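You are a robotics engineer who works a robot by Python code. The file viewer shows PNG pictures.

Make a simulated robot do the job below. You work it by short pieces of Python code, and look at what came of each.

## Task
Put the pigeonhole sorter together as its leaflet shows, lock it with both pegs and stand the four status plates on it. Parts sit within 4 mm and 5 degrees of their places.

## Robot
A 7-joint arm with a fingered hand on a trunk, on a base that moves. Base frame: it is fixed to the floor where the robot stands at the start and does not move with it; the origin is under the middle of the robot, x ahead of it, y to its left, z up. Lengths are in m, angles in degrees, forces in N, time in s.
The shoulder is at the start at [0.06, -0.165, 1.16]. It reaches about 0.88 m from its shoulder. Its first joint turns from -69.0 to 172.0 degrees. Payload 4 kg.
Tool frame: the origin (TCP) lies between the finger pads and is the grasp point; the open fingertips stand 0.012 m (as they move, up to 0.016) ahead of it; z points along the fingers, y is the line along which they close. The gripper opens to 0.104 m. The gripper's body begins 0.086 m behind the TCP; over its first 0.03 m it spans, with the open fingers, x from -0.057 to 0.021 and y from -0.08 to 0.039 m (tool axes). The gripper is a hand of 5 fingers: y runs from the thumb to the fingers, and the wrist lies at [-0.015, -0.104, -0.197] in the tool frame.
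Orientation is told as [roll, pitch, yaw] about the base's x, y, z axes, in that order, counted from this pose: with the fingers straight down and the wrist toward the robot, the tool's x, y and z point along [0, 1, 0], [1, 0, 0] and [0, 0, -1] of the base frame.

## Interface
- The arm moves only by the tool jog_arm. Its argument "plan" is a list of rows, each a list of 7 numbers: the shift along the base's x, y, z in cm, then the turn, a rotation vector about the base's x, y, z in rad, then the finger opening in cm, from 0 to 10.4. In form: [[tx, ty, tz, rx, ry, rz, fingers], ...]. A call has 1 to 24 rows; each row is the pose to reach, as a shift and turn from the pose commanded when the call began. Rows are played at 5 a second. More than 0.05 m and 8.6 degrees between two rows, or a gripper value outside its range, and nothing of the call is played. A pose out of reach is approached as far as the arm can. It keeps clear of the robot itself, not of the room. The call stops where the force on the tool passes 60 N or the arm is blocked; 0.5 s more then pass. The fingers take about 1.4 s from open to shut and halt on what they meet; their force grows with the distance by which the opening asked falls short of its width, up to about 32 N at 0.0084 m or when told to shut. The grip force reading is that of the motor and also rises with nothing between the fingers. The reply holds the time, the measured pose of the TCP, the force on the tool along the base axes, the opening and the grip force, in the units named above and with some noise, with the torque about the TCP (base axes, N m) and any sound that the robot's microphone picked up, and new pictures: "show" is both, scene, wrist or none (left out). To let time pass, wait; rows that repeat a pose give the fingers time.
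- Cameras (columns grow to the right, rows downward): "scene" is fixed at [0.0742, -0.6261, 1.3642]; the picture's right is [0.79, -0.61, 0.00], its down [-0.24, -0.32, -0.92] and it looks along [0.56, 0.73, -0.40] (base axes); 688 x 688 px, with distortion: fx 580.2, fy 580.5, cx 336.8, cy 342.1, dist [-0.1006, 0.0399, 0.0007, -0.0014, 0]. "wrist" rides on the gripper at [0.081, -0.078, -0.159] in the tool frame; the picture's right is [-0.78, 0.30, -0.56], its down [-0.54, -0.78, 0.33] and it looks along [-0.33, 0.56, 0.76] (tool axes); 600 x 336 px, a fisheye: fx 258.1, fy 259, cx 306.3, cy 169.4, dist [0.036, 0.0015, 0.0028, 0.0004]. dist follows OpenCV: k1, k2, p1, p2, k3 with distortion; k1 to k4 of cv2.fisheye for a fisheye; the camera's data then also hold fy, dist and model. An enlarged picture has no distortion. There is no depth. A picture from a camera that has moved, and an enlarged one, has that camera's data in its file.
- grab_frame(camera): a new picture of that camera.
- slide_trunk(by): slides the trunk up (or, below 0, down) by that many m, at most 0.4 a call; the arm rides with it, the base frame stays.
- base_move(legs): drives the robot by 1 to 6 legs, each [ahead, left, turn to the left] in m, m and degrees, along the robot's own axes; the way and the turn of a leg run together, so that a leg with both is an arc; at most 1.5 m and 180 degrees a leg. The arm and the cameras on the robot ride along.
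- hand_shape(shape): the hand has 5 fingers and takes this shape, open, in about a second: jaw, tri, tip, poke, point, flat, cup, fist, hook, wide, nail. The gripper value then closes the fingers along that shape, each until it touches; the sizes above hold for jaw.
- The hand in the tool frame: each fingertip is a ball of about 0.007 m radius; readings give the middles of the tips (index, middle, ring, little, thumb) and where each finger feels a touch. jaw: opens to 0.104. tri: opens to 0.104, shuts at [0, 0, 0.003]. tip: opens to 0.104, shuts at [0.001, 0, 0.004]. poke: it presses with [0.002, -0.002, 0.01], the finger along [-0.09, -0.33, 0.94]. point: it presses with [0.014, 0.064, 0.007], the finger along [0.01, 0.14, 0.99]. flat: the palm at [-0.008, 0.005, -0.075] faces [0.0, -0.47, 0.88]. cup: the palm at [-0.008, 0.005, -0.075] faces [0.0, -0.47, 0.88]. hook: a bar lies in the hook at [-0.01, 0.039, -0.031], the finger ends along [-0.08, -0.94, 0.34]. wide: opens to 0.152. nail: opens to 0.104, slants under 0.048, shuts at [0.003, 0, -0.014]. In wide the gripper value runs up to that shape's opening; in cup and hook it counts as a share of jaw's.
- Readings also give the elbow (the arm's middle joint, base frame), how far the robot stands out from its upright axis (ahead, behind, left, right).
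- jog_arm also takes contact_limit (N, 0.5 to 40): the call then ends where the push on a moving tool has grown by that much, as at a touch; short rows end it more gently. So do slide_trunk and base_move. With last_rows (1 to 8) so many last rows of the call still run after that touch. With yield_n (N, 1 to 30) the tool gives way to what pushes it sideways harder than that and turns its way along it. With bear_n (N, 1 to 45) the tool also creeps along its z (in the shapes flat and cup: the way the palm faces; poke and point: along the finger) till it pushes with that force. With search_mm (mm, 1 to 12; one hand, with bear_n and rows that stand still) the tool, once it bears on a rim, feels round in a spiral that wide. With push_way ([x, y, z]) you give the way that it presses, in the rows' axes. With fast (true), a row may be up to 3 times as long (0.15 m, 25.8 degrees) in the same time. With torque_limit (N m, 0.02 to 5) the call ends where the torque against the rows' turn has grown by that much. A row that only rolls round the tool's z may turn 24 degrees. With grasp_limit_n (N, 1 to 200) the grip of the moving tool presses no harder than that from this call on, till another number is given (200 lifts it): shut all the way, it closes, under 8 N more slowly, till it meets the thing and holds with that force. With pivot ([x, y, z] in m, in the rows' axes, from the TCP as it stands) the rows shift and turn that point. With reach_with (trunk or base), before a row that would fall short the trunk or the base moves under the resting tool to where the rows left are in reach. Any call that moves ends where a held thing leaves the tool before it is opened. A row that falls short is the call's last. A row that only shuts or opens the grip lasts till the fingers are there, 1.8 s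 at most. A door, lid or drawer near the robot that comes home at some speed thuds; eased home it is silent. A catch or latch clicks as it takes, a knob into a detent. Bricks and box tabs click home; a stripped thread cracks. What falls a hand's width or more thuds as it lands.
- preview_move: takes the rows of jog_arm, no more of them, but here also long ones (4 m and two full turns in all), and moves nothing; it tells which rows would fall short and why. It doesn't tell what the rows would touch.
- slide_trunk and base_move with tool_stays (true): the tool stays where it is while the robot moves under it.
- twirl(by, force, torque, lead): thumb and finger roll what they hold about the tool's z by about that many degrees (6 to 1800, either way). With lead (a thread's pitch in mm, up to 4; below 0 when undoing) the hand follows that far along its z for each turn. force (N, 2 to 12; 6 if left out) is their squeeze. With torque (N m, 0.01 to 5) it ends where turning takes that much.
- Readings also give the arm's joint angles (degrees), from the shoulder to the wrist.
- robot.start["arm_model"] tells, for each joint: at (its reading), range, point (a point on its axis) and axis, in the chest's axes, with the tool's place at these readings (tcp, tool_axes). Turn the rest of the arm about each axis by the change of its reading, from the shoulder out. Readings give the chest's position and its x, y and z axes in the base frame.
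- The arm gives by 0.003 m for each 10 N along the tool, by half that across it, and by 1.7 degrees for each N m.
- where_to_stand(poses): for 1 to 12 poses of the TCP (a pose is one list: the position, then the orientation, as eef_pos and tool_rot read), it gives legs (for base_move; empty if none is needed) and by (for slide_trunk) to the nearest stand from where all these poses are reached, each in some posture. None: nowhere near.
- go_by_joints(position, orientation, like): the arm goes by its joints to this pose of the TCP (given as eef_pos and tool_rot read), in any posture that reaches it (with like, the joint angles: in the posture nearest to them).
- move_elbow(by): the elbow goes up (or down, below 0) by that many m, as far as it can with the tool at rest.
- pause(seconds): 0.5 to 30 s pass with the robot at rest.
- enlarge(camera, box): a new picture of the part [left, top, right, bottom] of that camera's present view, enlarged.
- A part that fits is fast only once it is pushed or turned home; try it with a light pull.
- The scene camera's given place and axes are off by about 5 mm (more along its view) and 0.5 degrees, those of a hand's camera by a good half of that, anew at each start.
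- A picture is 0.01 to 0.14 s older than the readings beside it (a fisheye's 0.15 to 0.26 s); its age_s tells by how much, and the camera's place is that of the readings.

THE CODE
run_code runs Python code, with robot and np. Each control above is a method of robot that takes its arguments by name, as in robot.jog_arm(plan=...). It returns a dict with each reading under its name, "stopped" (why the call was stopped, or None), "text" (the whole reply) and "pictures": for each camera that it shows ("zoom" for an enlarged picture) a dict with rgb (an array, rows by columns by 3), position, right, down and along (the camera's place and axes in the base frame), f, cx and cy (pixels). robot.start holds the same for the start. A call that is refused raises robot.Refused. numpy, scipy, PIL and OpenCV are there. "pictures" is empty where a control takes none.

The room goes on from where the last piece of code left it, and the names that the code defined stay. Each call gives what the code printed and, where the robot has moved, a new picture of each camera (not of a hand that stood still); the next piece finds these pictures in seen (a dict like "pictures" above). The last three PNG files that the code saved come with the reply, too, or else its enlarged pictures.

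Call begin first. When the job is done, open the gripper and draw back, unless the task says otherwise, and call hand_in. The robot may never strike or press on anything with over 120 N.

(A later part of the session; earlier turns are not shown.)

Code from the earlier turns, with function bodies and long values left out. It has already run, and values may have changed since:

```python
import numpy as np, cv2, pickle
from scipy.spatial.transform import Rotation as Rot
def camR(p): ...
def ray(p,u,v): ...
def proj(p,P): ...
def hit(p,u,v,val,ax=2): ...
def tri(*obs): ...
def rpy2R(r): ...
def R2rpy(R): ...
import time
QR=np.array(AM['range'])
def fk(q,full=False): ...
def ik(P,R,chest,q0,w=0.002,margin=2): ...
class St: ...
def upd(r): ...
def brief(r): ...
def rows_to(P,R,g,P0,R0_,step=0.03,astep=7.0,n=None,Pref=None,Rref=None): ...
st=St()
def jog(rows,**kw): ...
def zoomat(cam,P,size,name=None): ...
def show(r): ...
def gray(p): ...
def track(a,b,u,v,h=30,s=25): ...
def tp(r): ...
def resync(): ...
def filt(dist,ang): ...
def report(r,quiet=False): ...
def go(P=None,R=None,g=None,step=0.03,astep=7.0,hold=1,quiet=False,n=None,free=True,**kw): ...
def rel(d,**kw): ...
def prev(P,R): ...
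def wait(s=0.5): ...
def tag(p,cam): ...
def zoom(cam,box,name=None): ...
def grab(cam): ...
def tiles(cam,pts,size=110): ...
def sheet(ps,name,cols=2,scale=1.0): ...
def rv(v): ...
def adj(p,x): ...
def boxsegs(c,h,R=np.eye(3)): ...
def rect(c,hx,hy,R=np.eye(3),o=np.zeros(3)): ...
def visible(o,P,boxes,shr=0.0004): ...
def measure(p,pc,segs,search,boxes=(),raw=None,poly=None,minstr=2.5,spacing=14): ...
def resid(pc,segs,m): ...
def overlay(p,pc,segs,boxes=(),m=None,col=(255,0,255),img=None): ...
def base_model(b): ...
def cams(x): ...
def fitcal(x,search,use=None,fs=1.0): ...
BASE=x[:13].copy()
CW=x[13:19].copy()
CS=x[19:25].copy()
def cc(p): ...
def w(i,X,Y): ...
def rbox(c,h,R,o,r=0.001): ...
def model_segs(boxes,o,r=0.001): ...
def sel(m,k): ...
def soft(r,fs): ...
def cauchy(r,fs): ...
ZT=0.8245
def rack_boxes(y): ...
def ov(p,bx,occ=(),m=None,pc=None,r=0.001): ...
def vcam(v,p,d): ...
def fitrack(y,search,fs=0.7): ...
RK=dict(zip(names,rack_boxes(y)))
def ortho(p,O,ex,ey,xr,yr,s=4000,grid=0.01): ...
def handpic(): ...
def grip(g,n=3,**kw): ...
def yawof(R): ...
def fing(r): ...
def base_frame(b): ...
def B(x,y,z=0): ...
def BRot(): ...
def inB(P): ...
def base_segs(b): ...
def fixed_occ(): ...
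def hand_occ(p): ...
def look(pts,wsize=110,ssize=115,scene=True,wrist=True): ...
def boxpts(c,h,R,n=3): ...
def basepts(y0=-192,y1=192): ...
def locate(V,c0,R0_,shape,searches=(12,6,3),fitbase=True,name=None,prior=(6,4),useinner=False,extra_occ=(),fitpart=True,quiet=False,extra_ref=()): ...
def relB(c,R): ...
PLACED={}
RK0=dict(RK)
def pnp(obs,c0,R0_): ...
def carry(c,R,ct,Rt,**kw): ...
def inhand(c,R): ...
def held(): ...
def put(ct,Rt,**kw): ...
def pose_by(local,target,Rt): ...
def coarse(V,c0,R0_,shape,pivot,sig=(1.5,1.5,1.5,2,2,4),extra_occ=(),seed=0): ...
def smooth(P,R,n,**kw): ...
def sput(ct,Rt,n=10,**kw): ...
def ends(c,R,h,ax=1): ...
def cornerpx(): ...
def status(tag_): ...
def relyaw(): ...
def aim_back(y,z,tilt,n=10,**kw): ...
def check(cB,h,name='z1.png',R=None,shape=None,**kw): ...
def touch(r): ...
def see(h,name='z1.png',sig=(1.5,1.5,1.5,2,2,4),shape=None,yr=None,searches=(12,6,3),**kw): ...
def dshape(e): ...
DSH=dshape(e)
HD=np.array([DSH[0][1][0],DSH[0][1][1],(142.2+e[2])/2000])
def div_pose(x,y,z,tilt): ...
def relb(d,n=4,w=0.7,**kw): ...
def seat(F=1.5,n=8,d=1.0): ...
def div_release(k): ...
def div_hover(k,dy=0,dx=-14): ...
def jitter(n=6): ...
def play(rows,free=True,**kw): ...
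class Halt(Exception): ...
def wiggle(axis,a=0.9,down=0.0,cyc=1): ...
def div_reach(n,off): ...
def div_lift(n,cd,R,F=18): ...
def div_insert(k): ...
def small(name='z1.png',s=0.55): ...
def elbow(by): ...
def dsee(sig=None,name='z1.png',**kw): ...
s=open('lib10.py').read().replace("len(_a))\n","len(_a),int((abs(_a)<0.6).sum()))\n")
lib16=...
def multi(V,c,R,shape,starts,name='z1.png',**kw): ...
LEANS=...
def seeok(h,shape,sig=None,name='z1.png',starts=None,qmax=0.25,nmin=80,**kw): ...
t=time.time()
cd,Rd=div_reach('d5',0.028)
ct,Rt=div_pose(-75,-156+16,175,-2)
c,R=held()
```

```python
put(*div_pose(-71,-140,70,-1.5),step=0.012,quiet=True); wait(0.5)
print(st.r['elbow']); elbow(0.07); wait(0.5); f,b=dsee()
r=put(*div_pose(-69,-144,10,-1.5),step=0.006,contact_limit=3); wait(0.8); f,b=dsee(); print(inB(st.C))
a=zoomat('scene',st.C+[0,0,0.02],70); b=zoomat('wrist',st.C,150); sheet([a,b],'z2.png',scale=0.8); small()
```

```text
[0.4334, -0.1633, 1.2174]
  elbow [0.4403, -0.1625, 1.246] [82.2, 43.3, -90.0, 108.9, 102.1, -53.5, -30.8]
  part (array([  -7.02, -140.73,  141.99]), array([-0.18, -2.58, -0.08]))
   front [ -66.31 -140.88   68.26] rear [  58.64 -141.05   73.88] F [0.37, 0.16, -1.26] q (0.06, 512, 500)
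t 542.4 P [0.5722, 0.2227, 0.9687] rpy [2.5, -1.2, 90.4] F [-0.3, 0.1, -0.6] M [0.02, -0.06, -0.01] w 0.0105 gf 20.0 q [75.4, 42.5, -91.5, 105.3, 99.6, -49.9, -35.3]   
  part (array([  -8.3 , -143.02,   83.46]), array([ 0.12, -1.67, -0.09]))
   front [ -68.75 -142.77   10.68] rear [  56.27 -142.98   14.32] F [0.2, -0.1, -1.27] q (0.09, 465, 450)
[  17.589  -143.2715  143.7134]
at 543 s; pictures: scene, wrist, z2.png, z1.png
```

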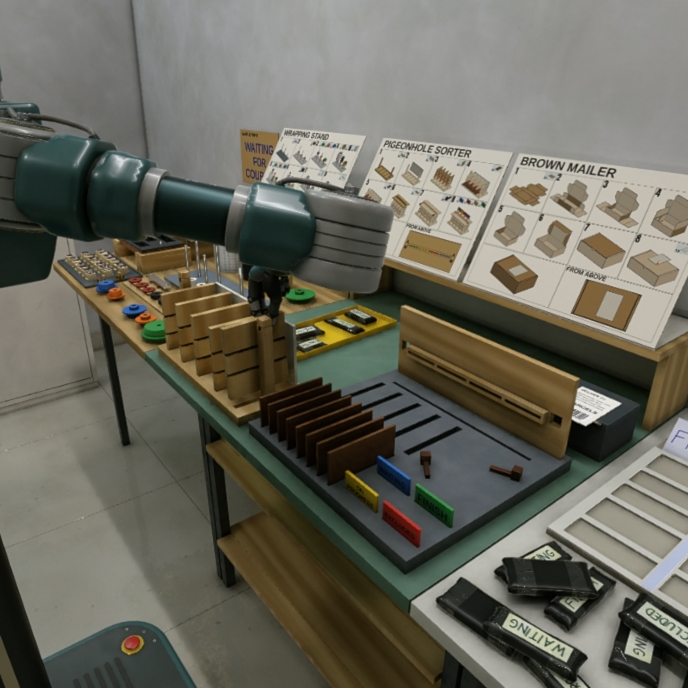

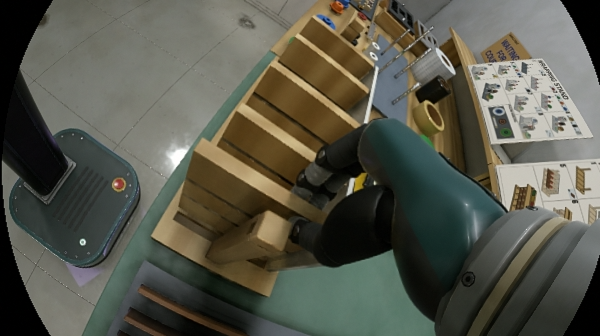

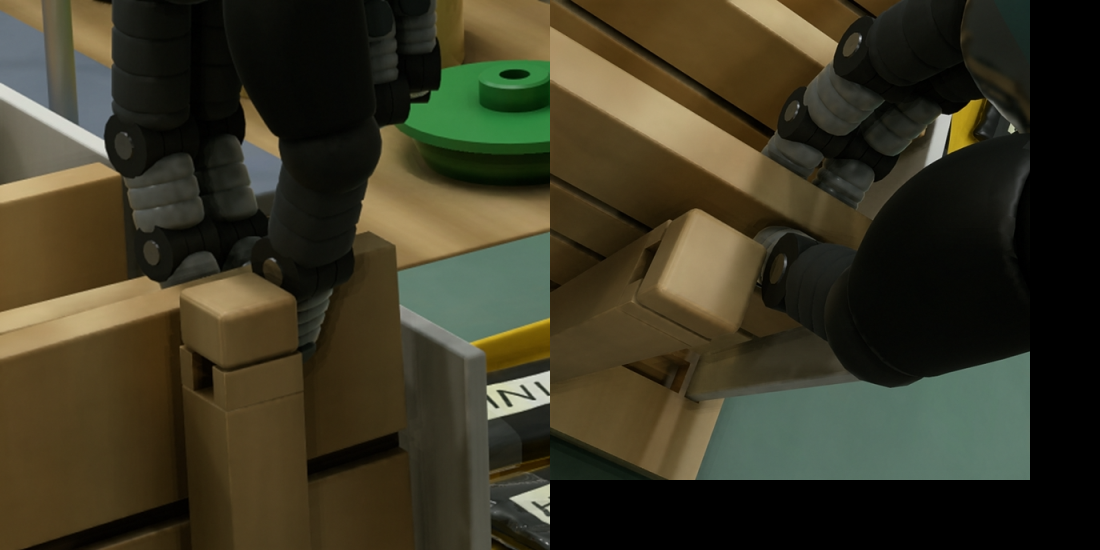

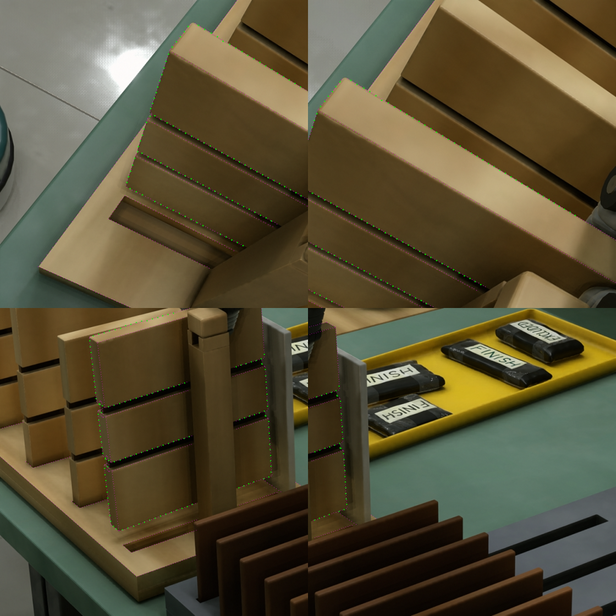

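```python
s=open('lib14.py').read(); s=s[s.index('def div_insert'):s.index('def small')].replace('-2.2','-1.8').replace('b[2]-f[2]<3','b[2]-f[2]<2'); exec(s)
sput(*div_pose(-65,-153.5,6,-1.8),n=8,free=False); wait(0.7); f,b=dsee()
div_insert(-2); small(); print(st.r['elbow'])
```

```text
part (array([  -4.61, -153.38,   79.46]), array([ 0.09, -1.69, -0.13]))
   front [ -65.03 -153.13    6.66] rear [  59.99 -153.41   10.34] F [0.11, -0.08, -1.32] q (0.11, 430, 400)
  part (array([  -5.43, -156.13,   75.9 ]), array([-0.03, -1.74, -0.85]))
   front [ -65.77 -155.26    3.04] rear [  59.23 -157.12    6.84] F [0.58, 1.86, -0.89] q (0.1, 419, 406)
  part (array([  -6.44, -155.86,   71.78]), array([-0.05, -0.75, -2.56]))
   front [ -67.98 -153.14   -0.02] rear [  56.96 -158.73    1.62] F [-0.35, 2.95, 0.18] q (0.11, 315, 280)
  part (array([  -5.74, -156.57,   73.98]), array([-1.36, -1.88, -1.25]))
  multi (array([  -5.31, -155.98,   73.59]), array([-0.05, -2.31, -1.3 ])) (0.08, 414, 402)
   front [ -64.91 -154.65    0.14] rear [  60.03 -157.49    5.18] F [0.01, 4.54, -3.24] q (0.08, 414, 402)
  part (array([  -5.79, -156.2 ,   74.84]), array([-0.09, -1.2 ,  0.01]))
   front [ -66.83 -156.31    2.56] rear [  58.22 -156.29    5.18] F [-0.78, 3.01, -1.53] q (0.1, 422, 409)
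  part (array([  -5.23, -156.13,   70.58]), array([-0.09, -1.37, -0.13]))
   front [ -66.06 -156.11   -1.88] rear [  58.98 -156.39    1.1 ] F [-0.02, 2.43, -0.3] q (0.11, 330, 314)
  part (array([  -6.55, -156.2 ,   66.54]), array([ 0.03, -2.47, -0.04]))
   front [ -65.97 -156.12   -7.08] rear [  58.99 -156.2    -1.69] F [-0.17, 2.39, -0.43] q (0.08, 289, 281)
  seated after 4 [-0.39, 2.22, 2.36]
  part (array([  -4.14, -156.17,   59.1 ]), array([ 0.18, -0.09, -0.22]))
   front [ -66.57 -155.7   -11.98] rear [  58.5  -156.19  -11.79] F [-0.39, 2.22, 2.36] q (0.09, 279, 266)
  fit [('wrist', 156, 0.27, 167, 0.08), ('scene', 129, 0.09, 47, 0.04)] sd [0.13 0.13 0.17 0.11 0.07 0.08] cams [-1.06  0.5  -0.22  0.02  0.09 -0.08 -0.09 -0.06 -0.07 -0.    0.    0.  ]
  placed (array([  -4.  , -155.76,   58.93]), array([-0.09, -0.03, -0.22])) top 129.91
[0.4371, -0.1651, 1.2327]
at 577 s; pictures: scene, wrist, z1.png
```

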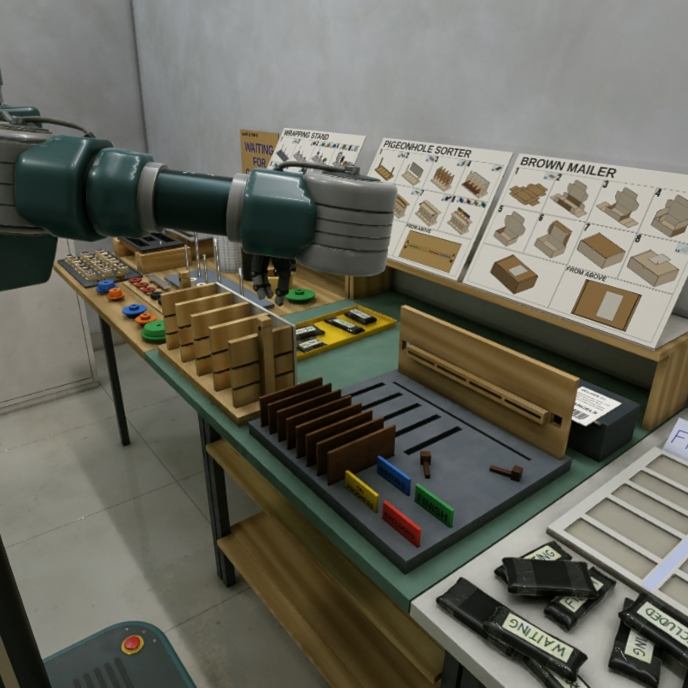

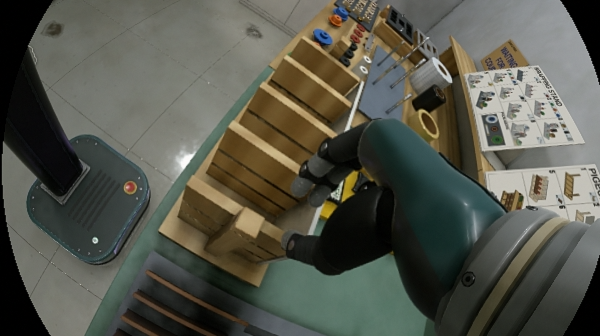

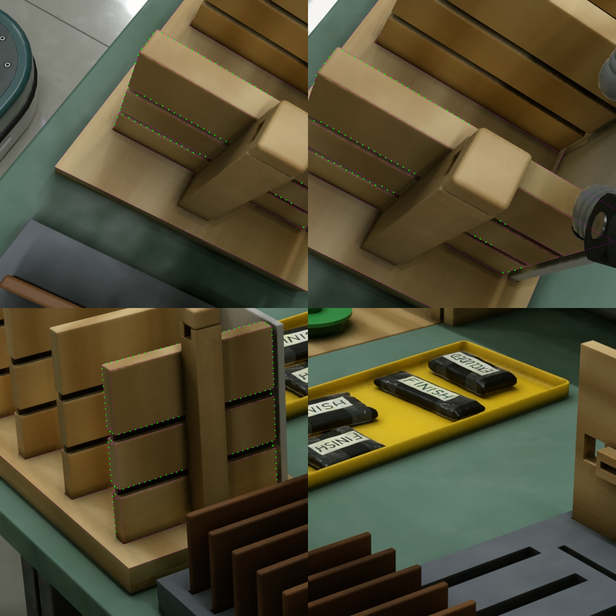

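```python
def Rax(z,y):
    z=np.array(z,float); z/=np.linalg.norm(z); y=np.array(y,float); y-=z*(y@z); y/=np.linalg.norm(y); return np.c_[np.cross(y,z),y,z]
A1=rv([0,10,0])@Rax([1,0,0],[0,1,0]); B2=rv([90,0,0])@A1; B1=rv([-90,0,0])@A1
print(R2rpy(A1),R2rpy(B2),R2rpy(B1))
def sols(P,R,chest,n=14,seed=0):
    rng=np.random.default_rng(seed); out=[]
    for i in range(n):
        q,e=ik(np.array(P),R,np.array(chest),rng.uniform(QR[:,0],QR[:,1])*0.8,w=0.0005,margin=8)
        if e<0.01: out.append(q)
    return out
chest=np.array([-0.2,0.3,1.05])
for nm,P,R in [('A1',[0.5,0.02,0.85],A1),('B2',[0.43,0.37,0.865],B2),('B1',[0.43,0.37,0.865],B1)]:
    for q in sorted(sols(P,R,chest),key=lambda q:fk(q,True)[2][3][2]): print(nm,q.round(0),(fk(q,True)[2][3]+chest).round(2))
```

```text
solution.py:74: UserWarning: Gimbal lock detected. Setting third angle to zero since it is not possible to uniquely determine all angles.
[-80.   0.  90.] [ 10. -90.   0.] [-170.   90.    0.]
A1 [ 27.  29.   5.  82. -94.  54.  41.] [ 0.01 -0.03  0.79]
A1 [ 27.  31.   3.  82. -92.  52.  41.] [ 0.01 -0.04  0.8 ]
A1 [  27.   32.    1.   83.   90.  -51. -139.] [ 0.01 -0.05  0.8 ]
A1 [ 27.  35.  -2.  82. -87.  48.  41.] [ 0.   -0.06  0.81]
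A1 [ 27.  35.  -3.  82. -86.  47.  41.] [ 0.   -0.06  0.81]
A1 [  52.  -10.   62.   82.   33.  -98. -164.] [0.13 0.18 0.85]
A1 [  59.  -13.   72.   82. -156.  101.    9.] [0.15 0.19 0.88]
A1 [ 47.  61. -55.  82. -26.  21.  11.] [-0.   -0.15  0.94]
A1 [ 53.  63. -64.  82. -13.  20.   1.] [ 0.   -0.16  0.95]
A1 [  83.  -13.  107.   82.   -9. -104.  164.] [0.19 0.19 1.  ]
A1 [  85.   64. -109.   82.   40.   24.  -38.] [ 0.03 -0.16  1.03]
A1 [  98.   60. -130.   82. -121.  -30.  130.] [ 0.04 -0.15  1.06]
B2 [ 10. -13. -18.  85.   5.  29. -17.] [-0.06  0.22  0.73]
B2 [  17.    1.  -35.   85. -134.  -36.  134.] [-0.02  0.14  0.73]
B2 [ 10. -15. -15.  85.  -1.  29. -13.] [-0.07  0.23  0.73]
B2 [ 10. -15. -15.  85.  -1.  29. -13.] [-0.07  0.23  0.73]
B2 [ 10. -15. -15.  85.  -1.  29. -13.] [-0.07  0.23  0.73]
B2 [ 47.  20. -82.  85. -85. -71. 120.] [0.1  0.04 0.83]
B2 [  63.   19. -105.   85.  111.   87.  -57.] [0.15 0.04 0.9 ]
B1 [  33.  -15.  -37.   94.  -30.  -91. -140.] [0.05 0.23 0.79]
B1 [  33.  -15.  -37.   94.  -30.  -91. -140.] [0.05 0.23 0.79]
B1 [ 33. -15. -37.  94. 150.  91.  40.] [0.05 0.23 0.79]
B1 [  33.  -15.  -37.   94.  -29.  -91. -139.] [0.05 0.23 0.79]
B1 [  48.   -1.  -55.   94.   -9.  -98. -119.] [0.12 0.16 0.83]
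B1 [  53.    2.  -61.   94.   -2.  -99. -113.] [0.14 0.14 0.85]
B1 [  77.    9.  -89.   94. -156.   94.   93.] [0.19 0.1  0.97]
B1 [ 82.   9. -95.  94.  29. -91. -82.] [0.19 0.1  1.  ]
B1 [ 102.    3. -117.   94. -133.   78.  115.] [0.19 0.13 1.11]
B1 [ 113.   -5. -131.   94. -123.   66.  124.] [0.17 0.18 1.17]
at 577 s; pictures: none, as the robot has not moved
```

```python
import warnings; warnings.filterwarnings('ignore')
pickle.dump((BASE,CW,CS,RK,RK0,PLACED,DSH,HD),open('cal.pkl','wb'))
go([st.C[0],st.C[1],1.08],[0,0,90],quiet=True)
r=upd(robot.base_move(legs=[[-0.31,0.08,0]])); resync(); report(r); print(r['robot x, y, heading'])
print(prev([0.33,0.2,1.08],A1))
```

```text
t 580.6 P [0.265, 0.2892, 1.081] rpy [0.0, 0.0, 90.2] F [0.5, 0.4, -0.3] M [-0.02, 0.0, -0.01] w 0.026 gf 0.1 q [86.3, 45.7, -86.0, 110.2, 105.5, -59.2, -30.0]   
[-0.1934, 0.2975, 0.2]
every row is in reach
at 581 s; pictures: scene, wrist
```

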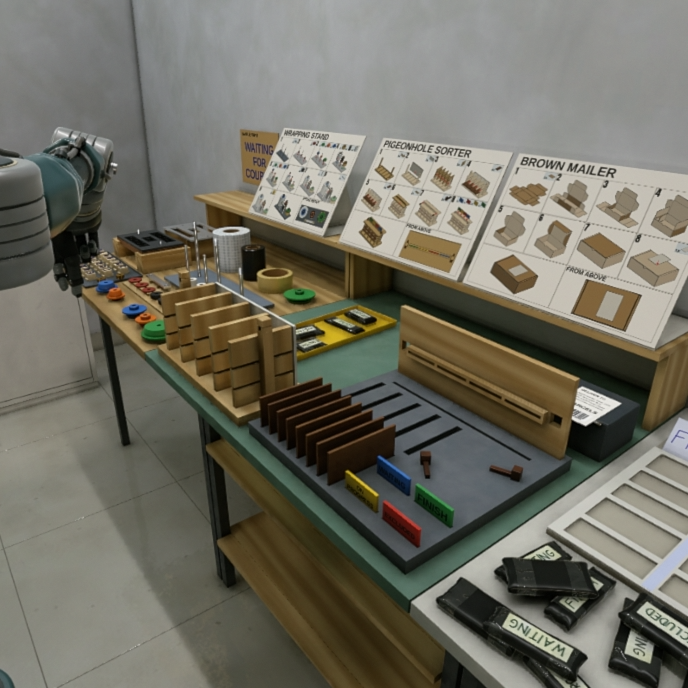

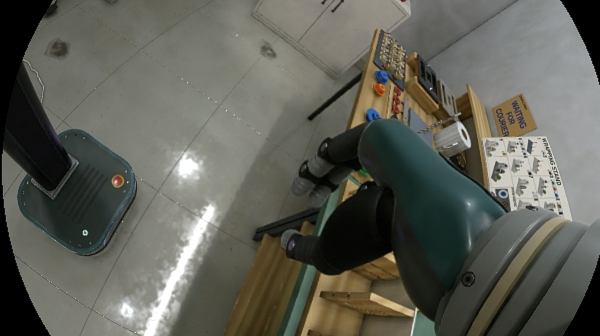

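```python
go([0.37,0.13,1.10],A1); print(st.r['elbow'])
r=upd(robot.slide_trunk(by=-0.2)); resync(); report(r); print(r['elbow'],r['chest position'])
p=cc(grab('scene'))
for uv in [(410,598),(145,351)]: print(hit(p,*uv,ZT-0.02))
print(prev([0.5,0.121,0.85],A1)); print(prev([0.37,0.37,0.87],B2))
```

```text
t 584.4 P [0.3712, 0.1301, 1.0981] rpy [-80.0, 0.0, 90.1] F [-0.4, -0.8, 0.2] M [0.01, 0.01, 0.0] w 0.026 gf 0.0 q [32.4, 73.1, -51.2, 122.9, -10.9, -8.5, -3.9]   
[-0.0541, -0.1857, 1.1914]
t 587.4 P [0.3711, 0.129, 0.8996] rpy [-80.0, 0.0, 90.1] F [-0.4, -0.2, -0.5] M [0.03, 0.01, 0.0] w 0.026 gf 0.1 q [34.6, 73.9, -53.5, 123.1, -14.6, -8.6, 0.6]   
[-0.0536, -0.1869, 0.9974] [-0.188, 0.2957, 1.0815]
[ 0.4501 -0.2858  0.8045]
[0.4598 0.591  0.8045]
every row is in reach
every row is in reach
at 587 s; pictures: scene, wrist
```

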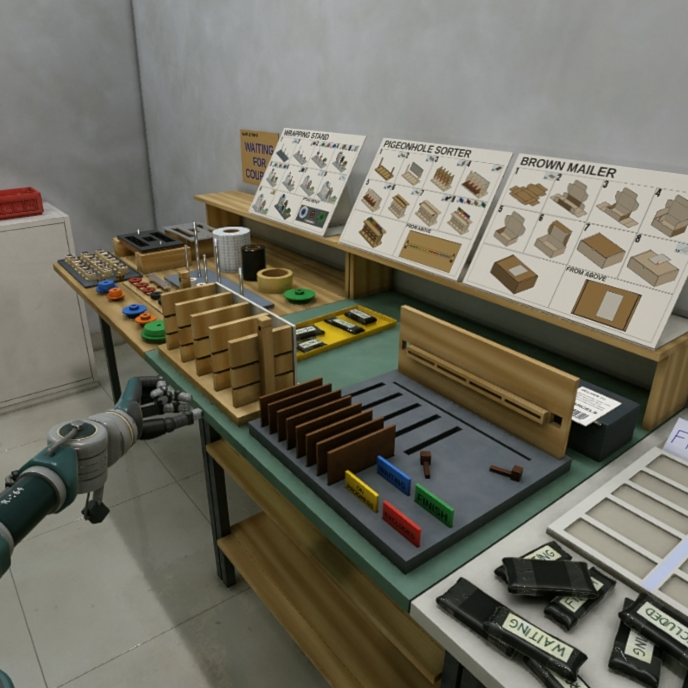

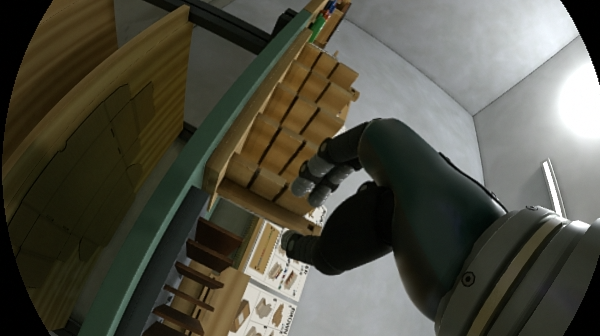

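```python
HS=np.array([0.06395,0.0024,0.0365])   # part frame as in the rack: x long, y thin, z wide
def shelf_pose(n):
    c,h,R=RK[n]; cs=c+R@[0,0,h[2]-HS[2]]; return cs,R
def shelf_grasp(n):
    cs,R=shelf_pose(n); Ry=rv([0,0,yawof(R)])
    return cs+Ry@[-HS[0]+0.008,0,0.003],Ry@A1,Ry
Pg,Rg,Ry=shelf_grasp('s1')
go(Pg+Ry@[-0.06,0.002,0.0],Rg,g=0.013,step=0.02)
go(Pg+Ry@[-0.025,0.002,0.0],Rg,step=0.007,hold=2,contact_limit=3); r=wait(); fing(r)
a=zoomat('scene',st.C,90); b=zoomat('wrist',st.C,110); sheet([a,b],'z1.png')
```

```text
t 589.0 P [0.4391, 0.1266, 0.8513] rpy [-79.9, 0.0, 88.6] F [-0.1, 0.0, 0.0] M [0.02, 0.02, 0.0] w 0.0119 gf 0.1 q [38.0, 62.2, -56.7, 106.7, -16.3, -3.6, -2.4]   
t 591.0 P [0.4747, 0.1263, 0.8477] rpy [-79.9, 0.0, 88.6] F [-0.3, -0.2, -0.2] M [0.03, -0.01, 0.0] w 0.0125 gf 0.1 q [44.8, 58.6, -61.7, 99.1, -15.3, -0.8, -2.2]   
  w 0.0125 gf 0.0 tips [[0.0085, 0.0126, 0.0043], [-0.009, 0.0123, 0.0039], [-0.0239, -0.0072, -0.0554], [-0.0365, -0.0082, -0.0619], [-0.0003, -0.0143, 0.0028]] [] meanF [0.11, 0.31, -0.13] M [0.0, -0.02, 0.01]
at 592 s; pictures: scene, wrist, z1.png
```

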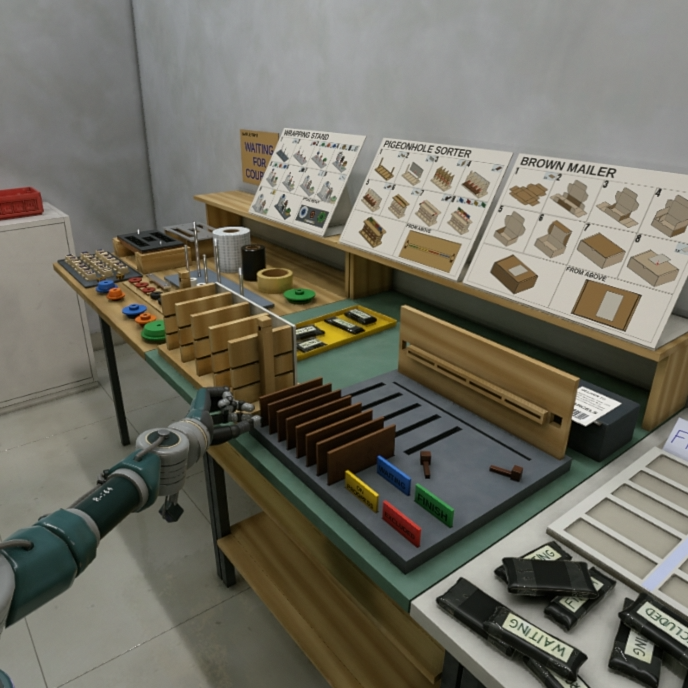

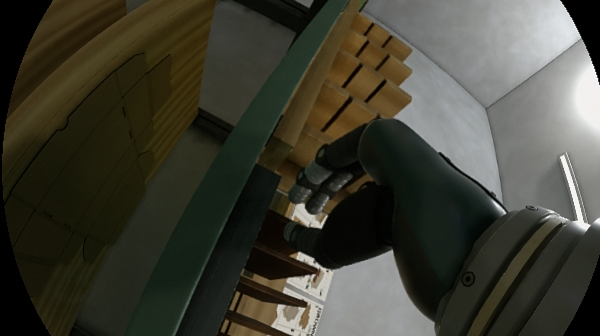

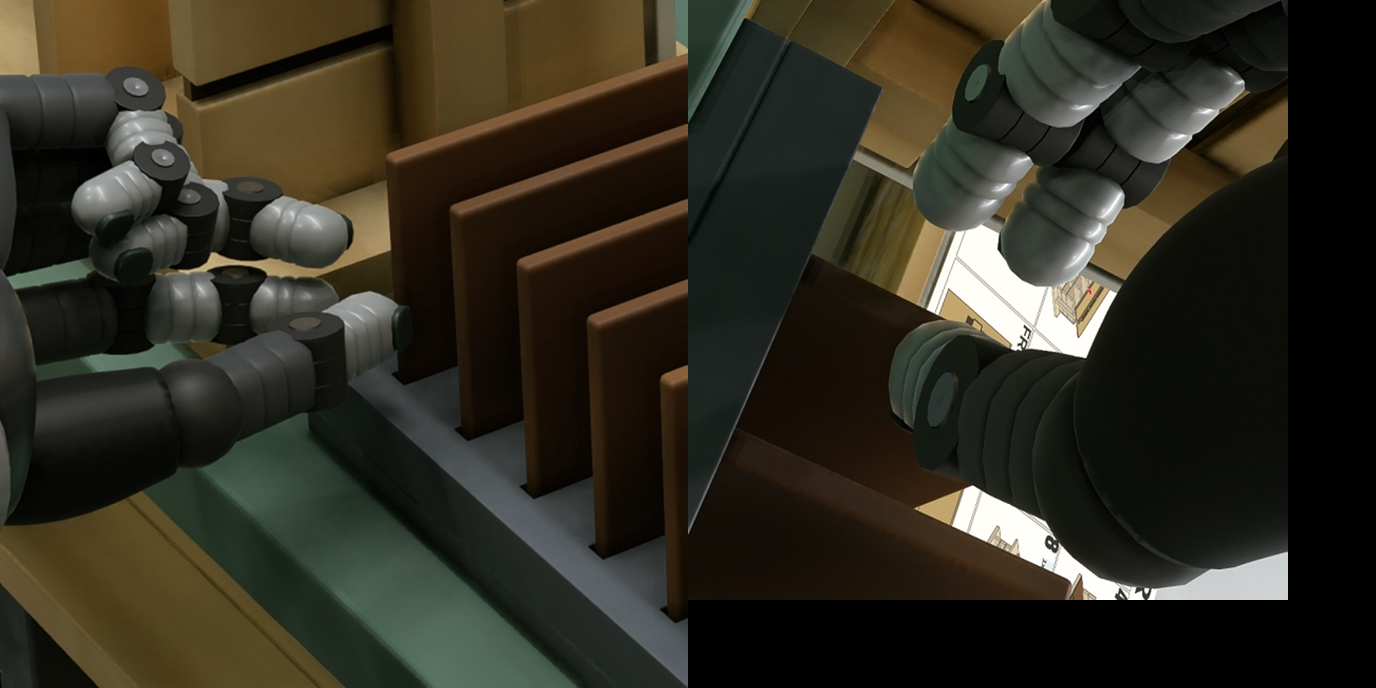

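```python
Pt,e=tri((cc(a),322,240),(cc(b),355,245)); print(Pt,e, st.C+st.CR@np.array(st.r['fingertips'][1]), st.C, Pg)
r=go(Pg+Ry@[0,0.0015,0.0],Rg,step=0.004,contact_limit=2.5); r=wait(); fing(r); print(touch(r))
a=zoomat('scene',st.C,90); b=zoomat('wrist',st.C,110); sheet([a,b],'z1.png',scale=0.8)
```

```text
[0.4812 0.1376 0.8583] [np.float64(0.1), np.float64(0.1)] [0.4805 0.1376 0.8574] [0.4748 0.1254 0.8492] [0.4998 0.1224 0.8501]
t 593.5 P [0.4998, 0.1244, 0.8488] rpy [-79.9, 0.0, 88.6] F [-0.8, 0.0, 0.6] M [-0.02, 0.0, 0.02] w 0.0125 gf 0.1 q [49.2, 56.0, -64.6, 93.4, -14.8, 1.7, -1.6]   
  w 0.0125 gf 0.0 tips [[0.0085, 0.0126, 0.0043], [-0.009, 0.0123, 0.0039], [-0.0239, -0.0072, -0.0554], [-0.0365, -0.0082, -0.0619], [-0.0003, -0.0143, 0.0028]] [] meanF [0.02, 0.27, 0.0] M [-0.01, 0.01, 0.03]
[]
at 594 s; pictures: scene, wrist, z1.png
```

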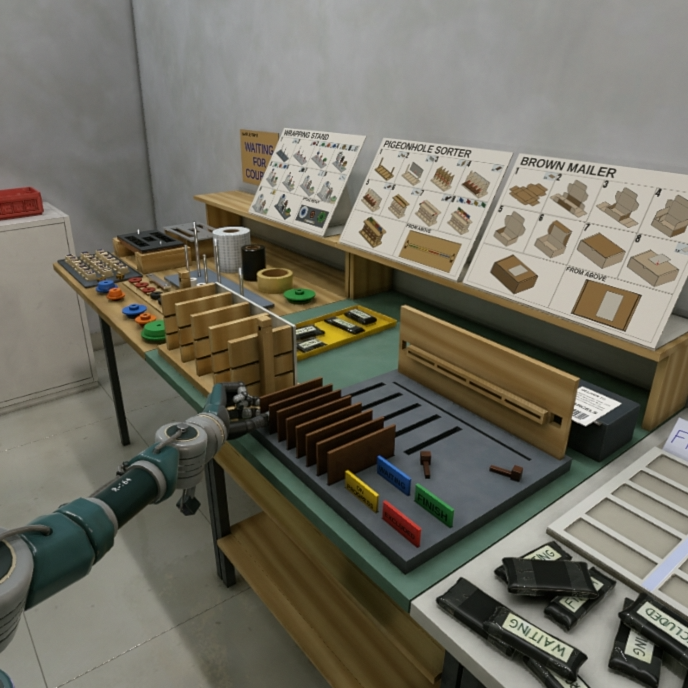

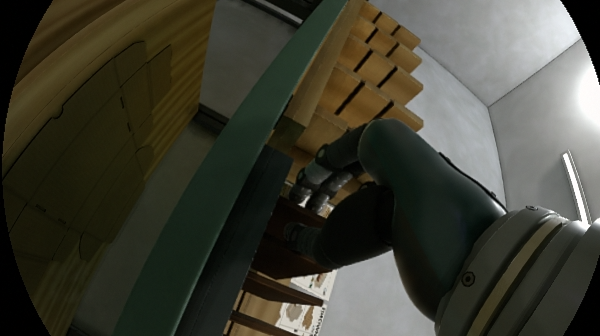

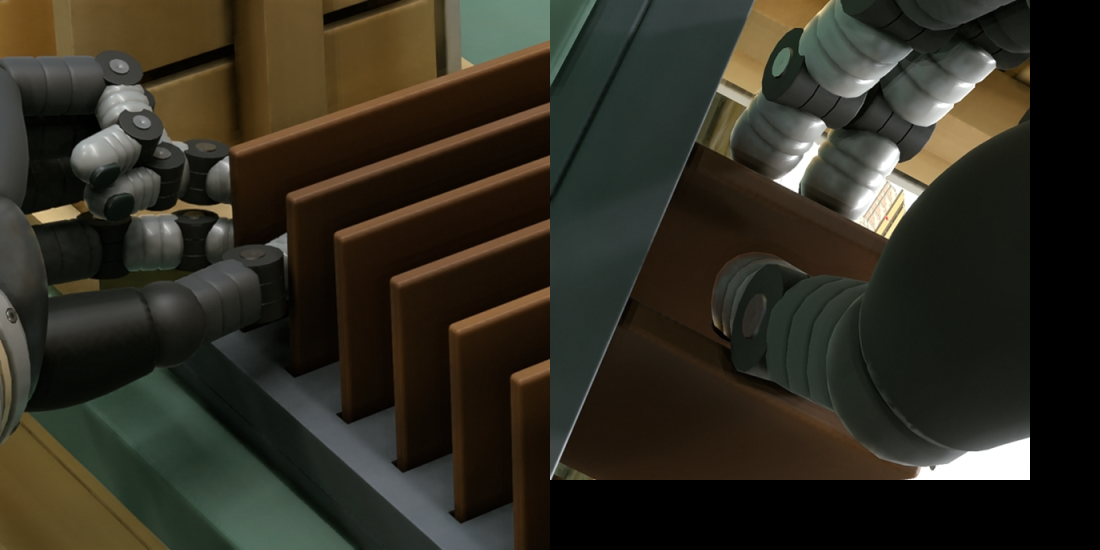

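```python
r=go(Pg+Ry@[0.003,0.001,0.0],Rg,step=0.002,contact_limit=2.5,quiet=True)
grip(0,n=3,grasp_limit_n=16); r=wait(0.5); fing(r); print(touch(r))
cs,Rs=shelf_pose('s1'); inhand(cs,Rs)
r=rel([0,0,0.022],step=0.003,free=False); r=wait(0.5); fing(r)
RK.pop('s1')
a=zoomat('scene',st.C+[0.05,0,0],130); sheet([a],'z1.png',cols=1,scale=0.8)
```

```text
w 0.0003 gf 16.6 tips [[0.0076, 0.006, 0.0039], [-0.0092, 0.0056, 0.0037], [-0.0255, -0.0044, -0.0655], [-0.0373, -0.0048, -0.0701], [-0.0003, -0.0085, 0.0027]] [] meanF [-0.31, 0.38, -0.06] M [0.01, 0.05, 0.0]
['touch: [[0.0073, 0.0031, 0.0042], [-0.0089, 0.0012, 0.0038], -, -, [-0.0003, -0.004, 0.0042]]']
t 599.8 P [0.503, 0.1232, 0.8735] rpy [-80.2, 0.1, 89.2] F [0.4, 0.2, -0.7] M [0.0, 0.02, 0.02] w 0.0003 gf 16.4 q [55.1, 57.8, -69.4, 94.6, -13.7, 1.3, 0.4]   
  w 0.0003 gf 16.1 tips [[0.0089, 0.0057, 0.0043], [-0.0092, 0.0056, 0.0037], [-0.0254, -0.0047, -0.0659], [-0.0367, -0.0048, -0.0701], [-0.0003, -0.0075, 0.0017]] [] meanF [0.14, -0.1, -0.38] M [0.01, 0.01, 0.01]
at 600 s; pictures: scene, wrist, z1.png
```

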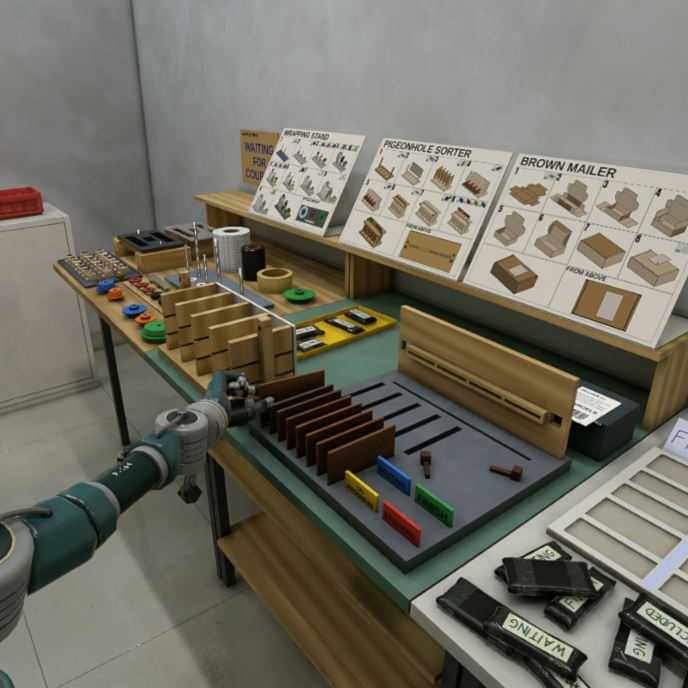

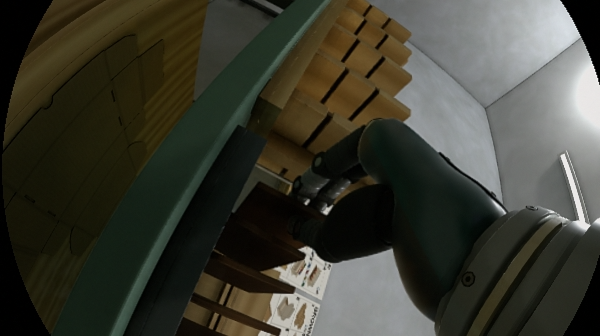

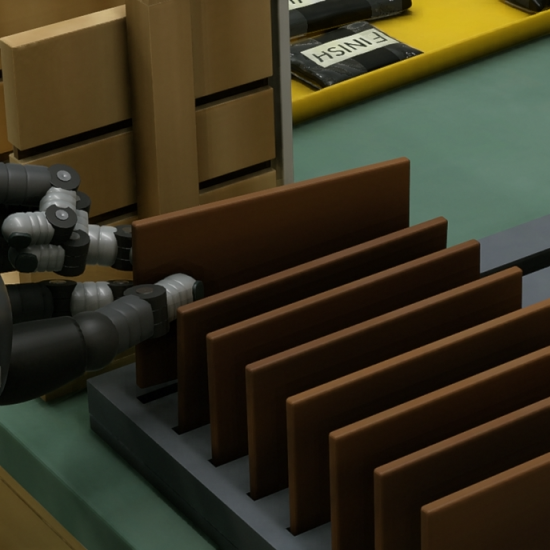

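```python
SSH=[((0,0,0),HS)]
RSH=lambda: BRot()@rv([90,0,0])   # shelf lying flat: part y is up, part z points right
go(st.C+[-0.01,0,0.08],step=0.012,quiet=True)
Pn=st.C+[0,-0.02,0]; Rn=BRot()@B2; print(prev(Pn,Rn))
go(Pn,Rn,astep=5); r=wait(1); fing(r); print(r['elbow'])
def srep(c,R):
    w=Rot.from_matrix(BRot().T@R@rv([-90,0,0])).as_rotvec(degrees=True)
    L=inB(c+R@(HS*[1,0,-1])); Rr=inB(c+R@(HS*[1,0,1])); return L.round(2),Rr.round(2),w.round(2)
c,R=held(); V=look(boxpts(c,HS,R)); c,R=coarse(V,c,R,SSH,st.C,sig=(2,2,2,4,6,4)); print(srep(c,R),coarse.q)
c,R=locate(V,c,R,SSH,fitbase=False,name='z1.png'); inhand(c,R); print(srep(c,R),locate.q); small(s=0.8)
```

```text
every row is in reach
t 606.5 P [0.4926, 0.1027, 0.9514] rpy [132.0, -89.9, -123.0] F [0.1, 0.6, -0.9] M [0.0, 0.02, 0.0] w 0.0006 gf 15.8 q [17.4, 18.7, -6.4, 90.7, 15.7, 21.4, 5.7]   
  w 0.0006 gf 15.8 tips [[0.0075, 0.0058, 0.0036], [-0.0092, 0.0056, 0.0037], [-0.0254, -0.0047, -0.0659], [-0.0367, -0.0048, -0.0701], [-0.0003, -0.0075, 0.0017]] [] meanF [0.02, 0.13, -0.46] M [-0.01, 0.0, -0.01]
[-0.011, 0.0293, 0.778]
(array([  53.92, -219.58,  114.52]), array([  56.71, -292.53,  114.61]), array([-0.19,  6.22,  2.18])) 0.8707623882052865
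  fit [('wrist', 55, 0.04, 0, 0), ('scene', 48, 0.1, 0, 0)] sd [1.11 0.98 0.84 0.16 0.18 0.16] cams [-0.24 -0.73  0.11 -0.08  0.02  0.    0.2   0.33 -0.04  0.02 -0.01  0.  ]
(array([  53.76, -220.7 ,  114.23]), array([  55.49, -293.68,  114.69]), array([-0.45,  7.  ,  1.34])) (0.06, 103, 100)
at 607 s; pictures: scene, wrist, z1.png
```

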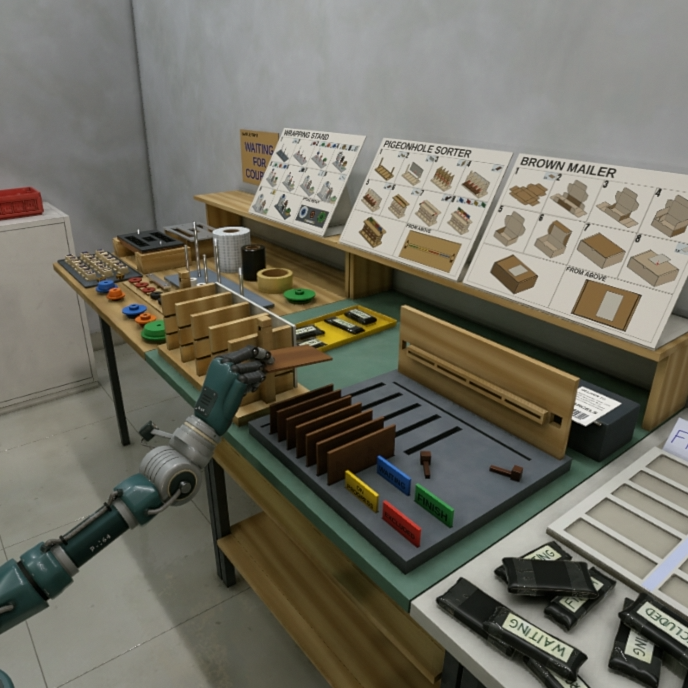

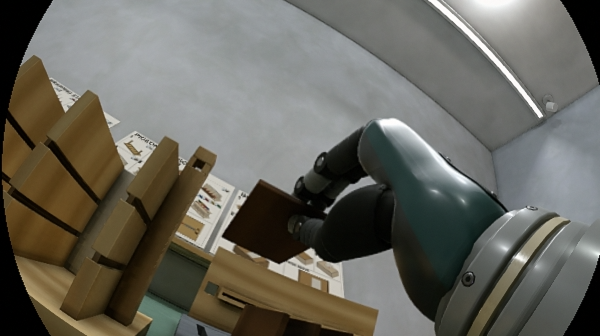

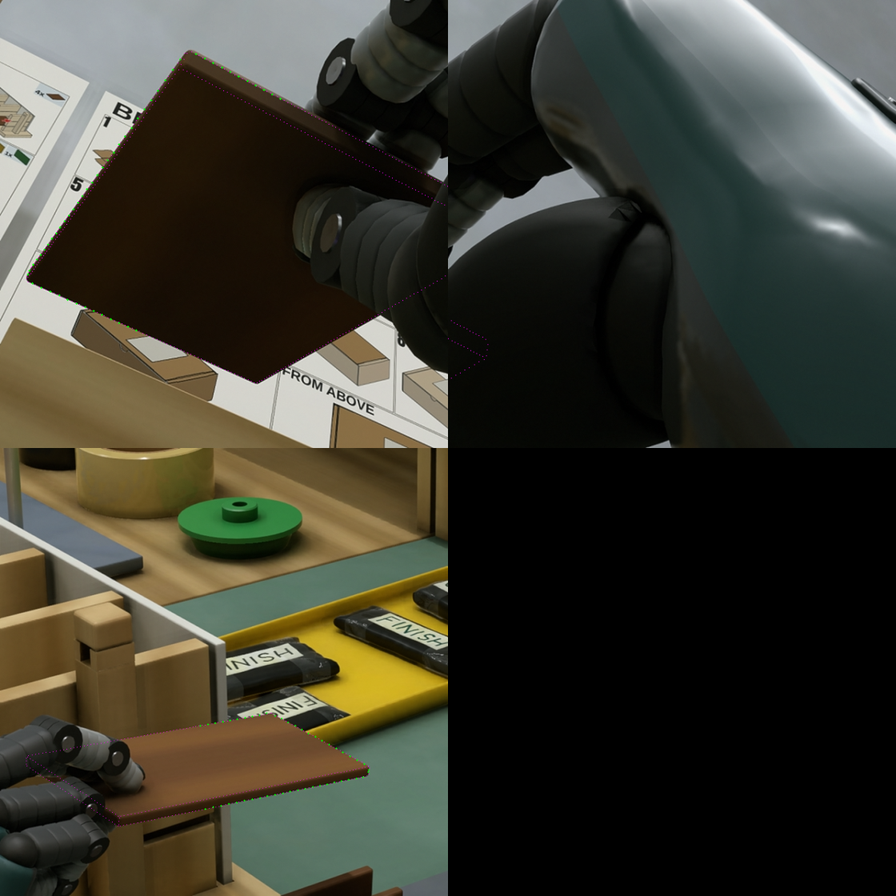

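```python
lib17 = r'''
def hand_occ(p):
    C,R=p['C'],p['CR']; out=[]
    for lo,hi in [((-0.02,0.003,-0.1),(0.02,0.052,0.013)),((-0.05,-0.016,-0.1),(-0.016,0.045,-0.026)),((-0.011,-0.024,-0.015),(0.011,-0.003,0.013)),((-0.016,-0.046,-0.1),(0.018,-0.012,-0.01)),((-0.058,-0.08,-0.2),(0.024,0.04,-0.08))]:
        lo=np.array(lo);hi=np.array(hi); out.append((C+R@(lo+hi)/2,(hi-lo)/2,R))
    return out
HS=np.array([0.06395,0.0024,0.0365]); SSH=[((0,0,0),HS)]
DPOS={2:(-4.47,156.06,.17),1:(-4.09,78.17,.25),0:(-4.4,0.22,.25),-1:(-3.66,-77.86,-.27),-2:(-4.0,-155.76,-.22)}
def div_ref(ks=(-2,-1,0,1,2)):
    out=[]
    for k in ks:
        x,y,w=DPOS[k]; R=BRot()@rv([0,0,w]); out+=[(B(x,y,59)+R@np.array(a),np.array(h),R) for a,h in DSH[:3]]
    return out
def srep(c,R):
    w=Rot.from_matrix(BRot().T@R@rv([-90,0,0])).as_rotvec(degrees=True)
    return inB(c+R@(HS*[1,0,-1])).round(2),inB(c+R@(HS*[1,0,1])).round(2),w.round(2)
def sh_pose(x,y,z,w=(0,0,0)):
    Rt=BRot()@rv(w)@rv([90,0,0]); return pose_by(HS*[1,0,0],B(x,y,z),Rt),Rt
SAGS=[(0,0,0,0,b,c) for b,c in((0,0),(1.2,0),(-1.2,0),(2.5,0),(-2.5,0),(0,2),(0,-2),(4,0),(-4,0))]
def ssee(Y,Z,sig=None,name='z1.png'):
    c0,R0_=held(); k=int(round((Y-39)/78)); ref=div_ref([j for j in range(k-1,k+3) if -2<=j<=2])
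    pts=np.r_[boxpts(c0,HS,R0_),[B(-66,Y+s*45,z) for s in(-1,1) for z in(0,40,80,125)]]
    V=look(pts); see.V=V; c,R=c0,R0_
    if sig is not None: c,R=coarse(V,c,R,SSH,st.C,sig)
    kw=dict(extra_ref=ref)
    c,R=locate(V,c,R,SSH,searches=(10,5,3),name=name,quiet=True,**kw)
    if locate.q[0]>0.2 or locate.q[2]<70: c,R=multi(V,c0,R0_,SSH,SAGS,name,**kw)
    L,Rr,w=srep(c,R); print('   L',L,'R',Rr,'ang',w,'F',st.r.get('mean force'),'q',locate.q)
    if locate.q[0]>0.45 or locate.q[2]<40: raise Halt('bad fit')
    inhand(c,R); return L,Rr,w
'''
open('lib17.py','w').write(lib17); exec(lib17)
ZL,ZU=38.35,79.35
ct,Rt=sh_pose(-110,-250,125); put(ct,Rt,step=0.02,quiet=True)
ct,Rt=sh_pose(-110,117,ZL+5); c,R=held(); dR=Rt@R.T; print(prev(ct+dR@(st.C-c),dR@st.CR))
put(ct,Rt,step=0.02); put(*sh_pose(-85,117,ZL),step=0.007,hold=2); wait(1); print(st.r['elbow'])
L,Rr,w=ssee(117,ZL,sig=(2,2,2,2,3,2)); print(locate.x[6:].round(2))
```

```text
every row is in reach
t 615.0 P [0.3309, 0.4818, 0.8649] rpy [-173.0, -83.1, -179.0] F [0.1, -0.5, -1.2] M [0.01, 0.03, 0.01] w 0.0 gf 16.1 q [10.7, -7.6, -49.5, 78.1, 38.0, 56.7, -53.5]   
t 616.3 P [0.3553, 0.4811, 0.8614] rpy [-176.3, -82.8, -175.9] F [0.2, 0.0, -0.3] M [0.02, -0.01, -0.03] w 0.0 gf 16.1 q [17.3, -6.0, -53.9, 73.1, 45.9, 61.0, -54.6]   
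[-0.0182, 0.1865, 0.7642]
  multi (array([-149.73,  118.15,   39.48]), array([94.45,  2.  , -1.  ])) (0.15, 81, 64)
   L [-86.17 155.32  40.25] R [-85.46  82.55  34.56] ang [4.46 1.89 0.63] F [-0.12, -0.07, -0.33] q (0.15, 81, 64)
[-0.44  0.21  0.68 -0.03  0.06  0.03 -0.02 -0.05  0.09  0.    0.   -0.  ]
at 617 s; pictures: scene, wrist, z1.png
```

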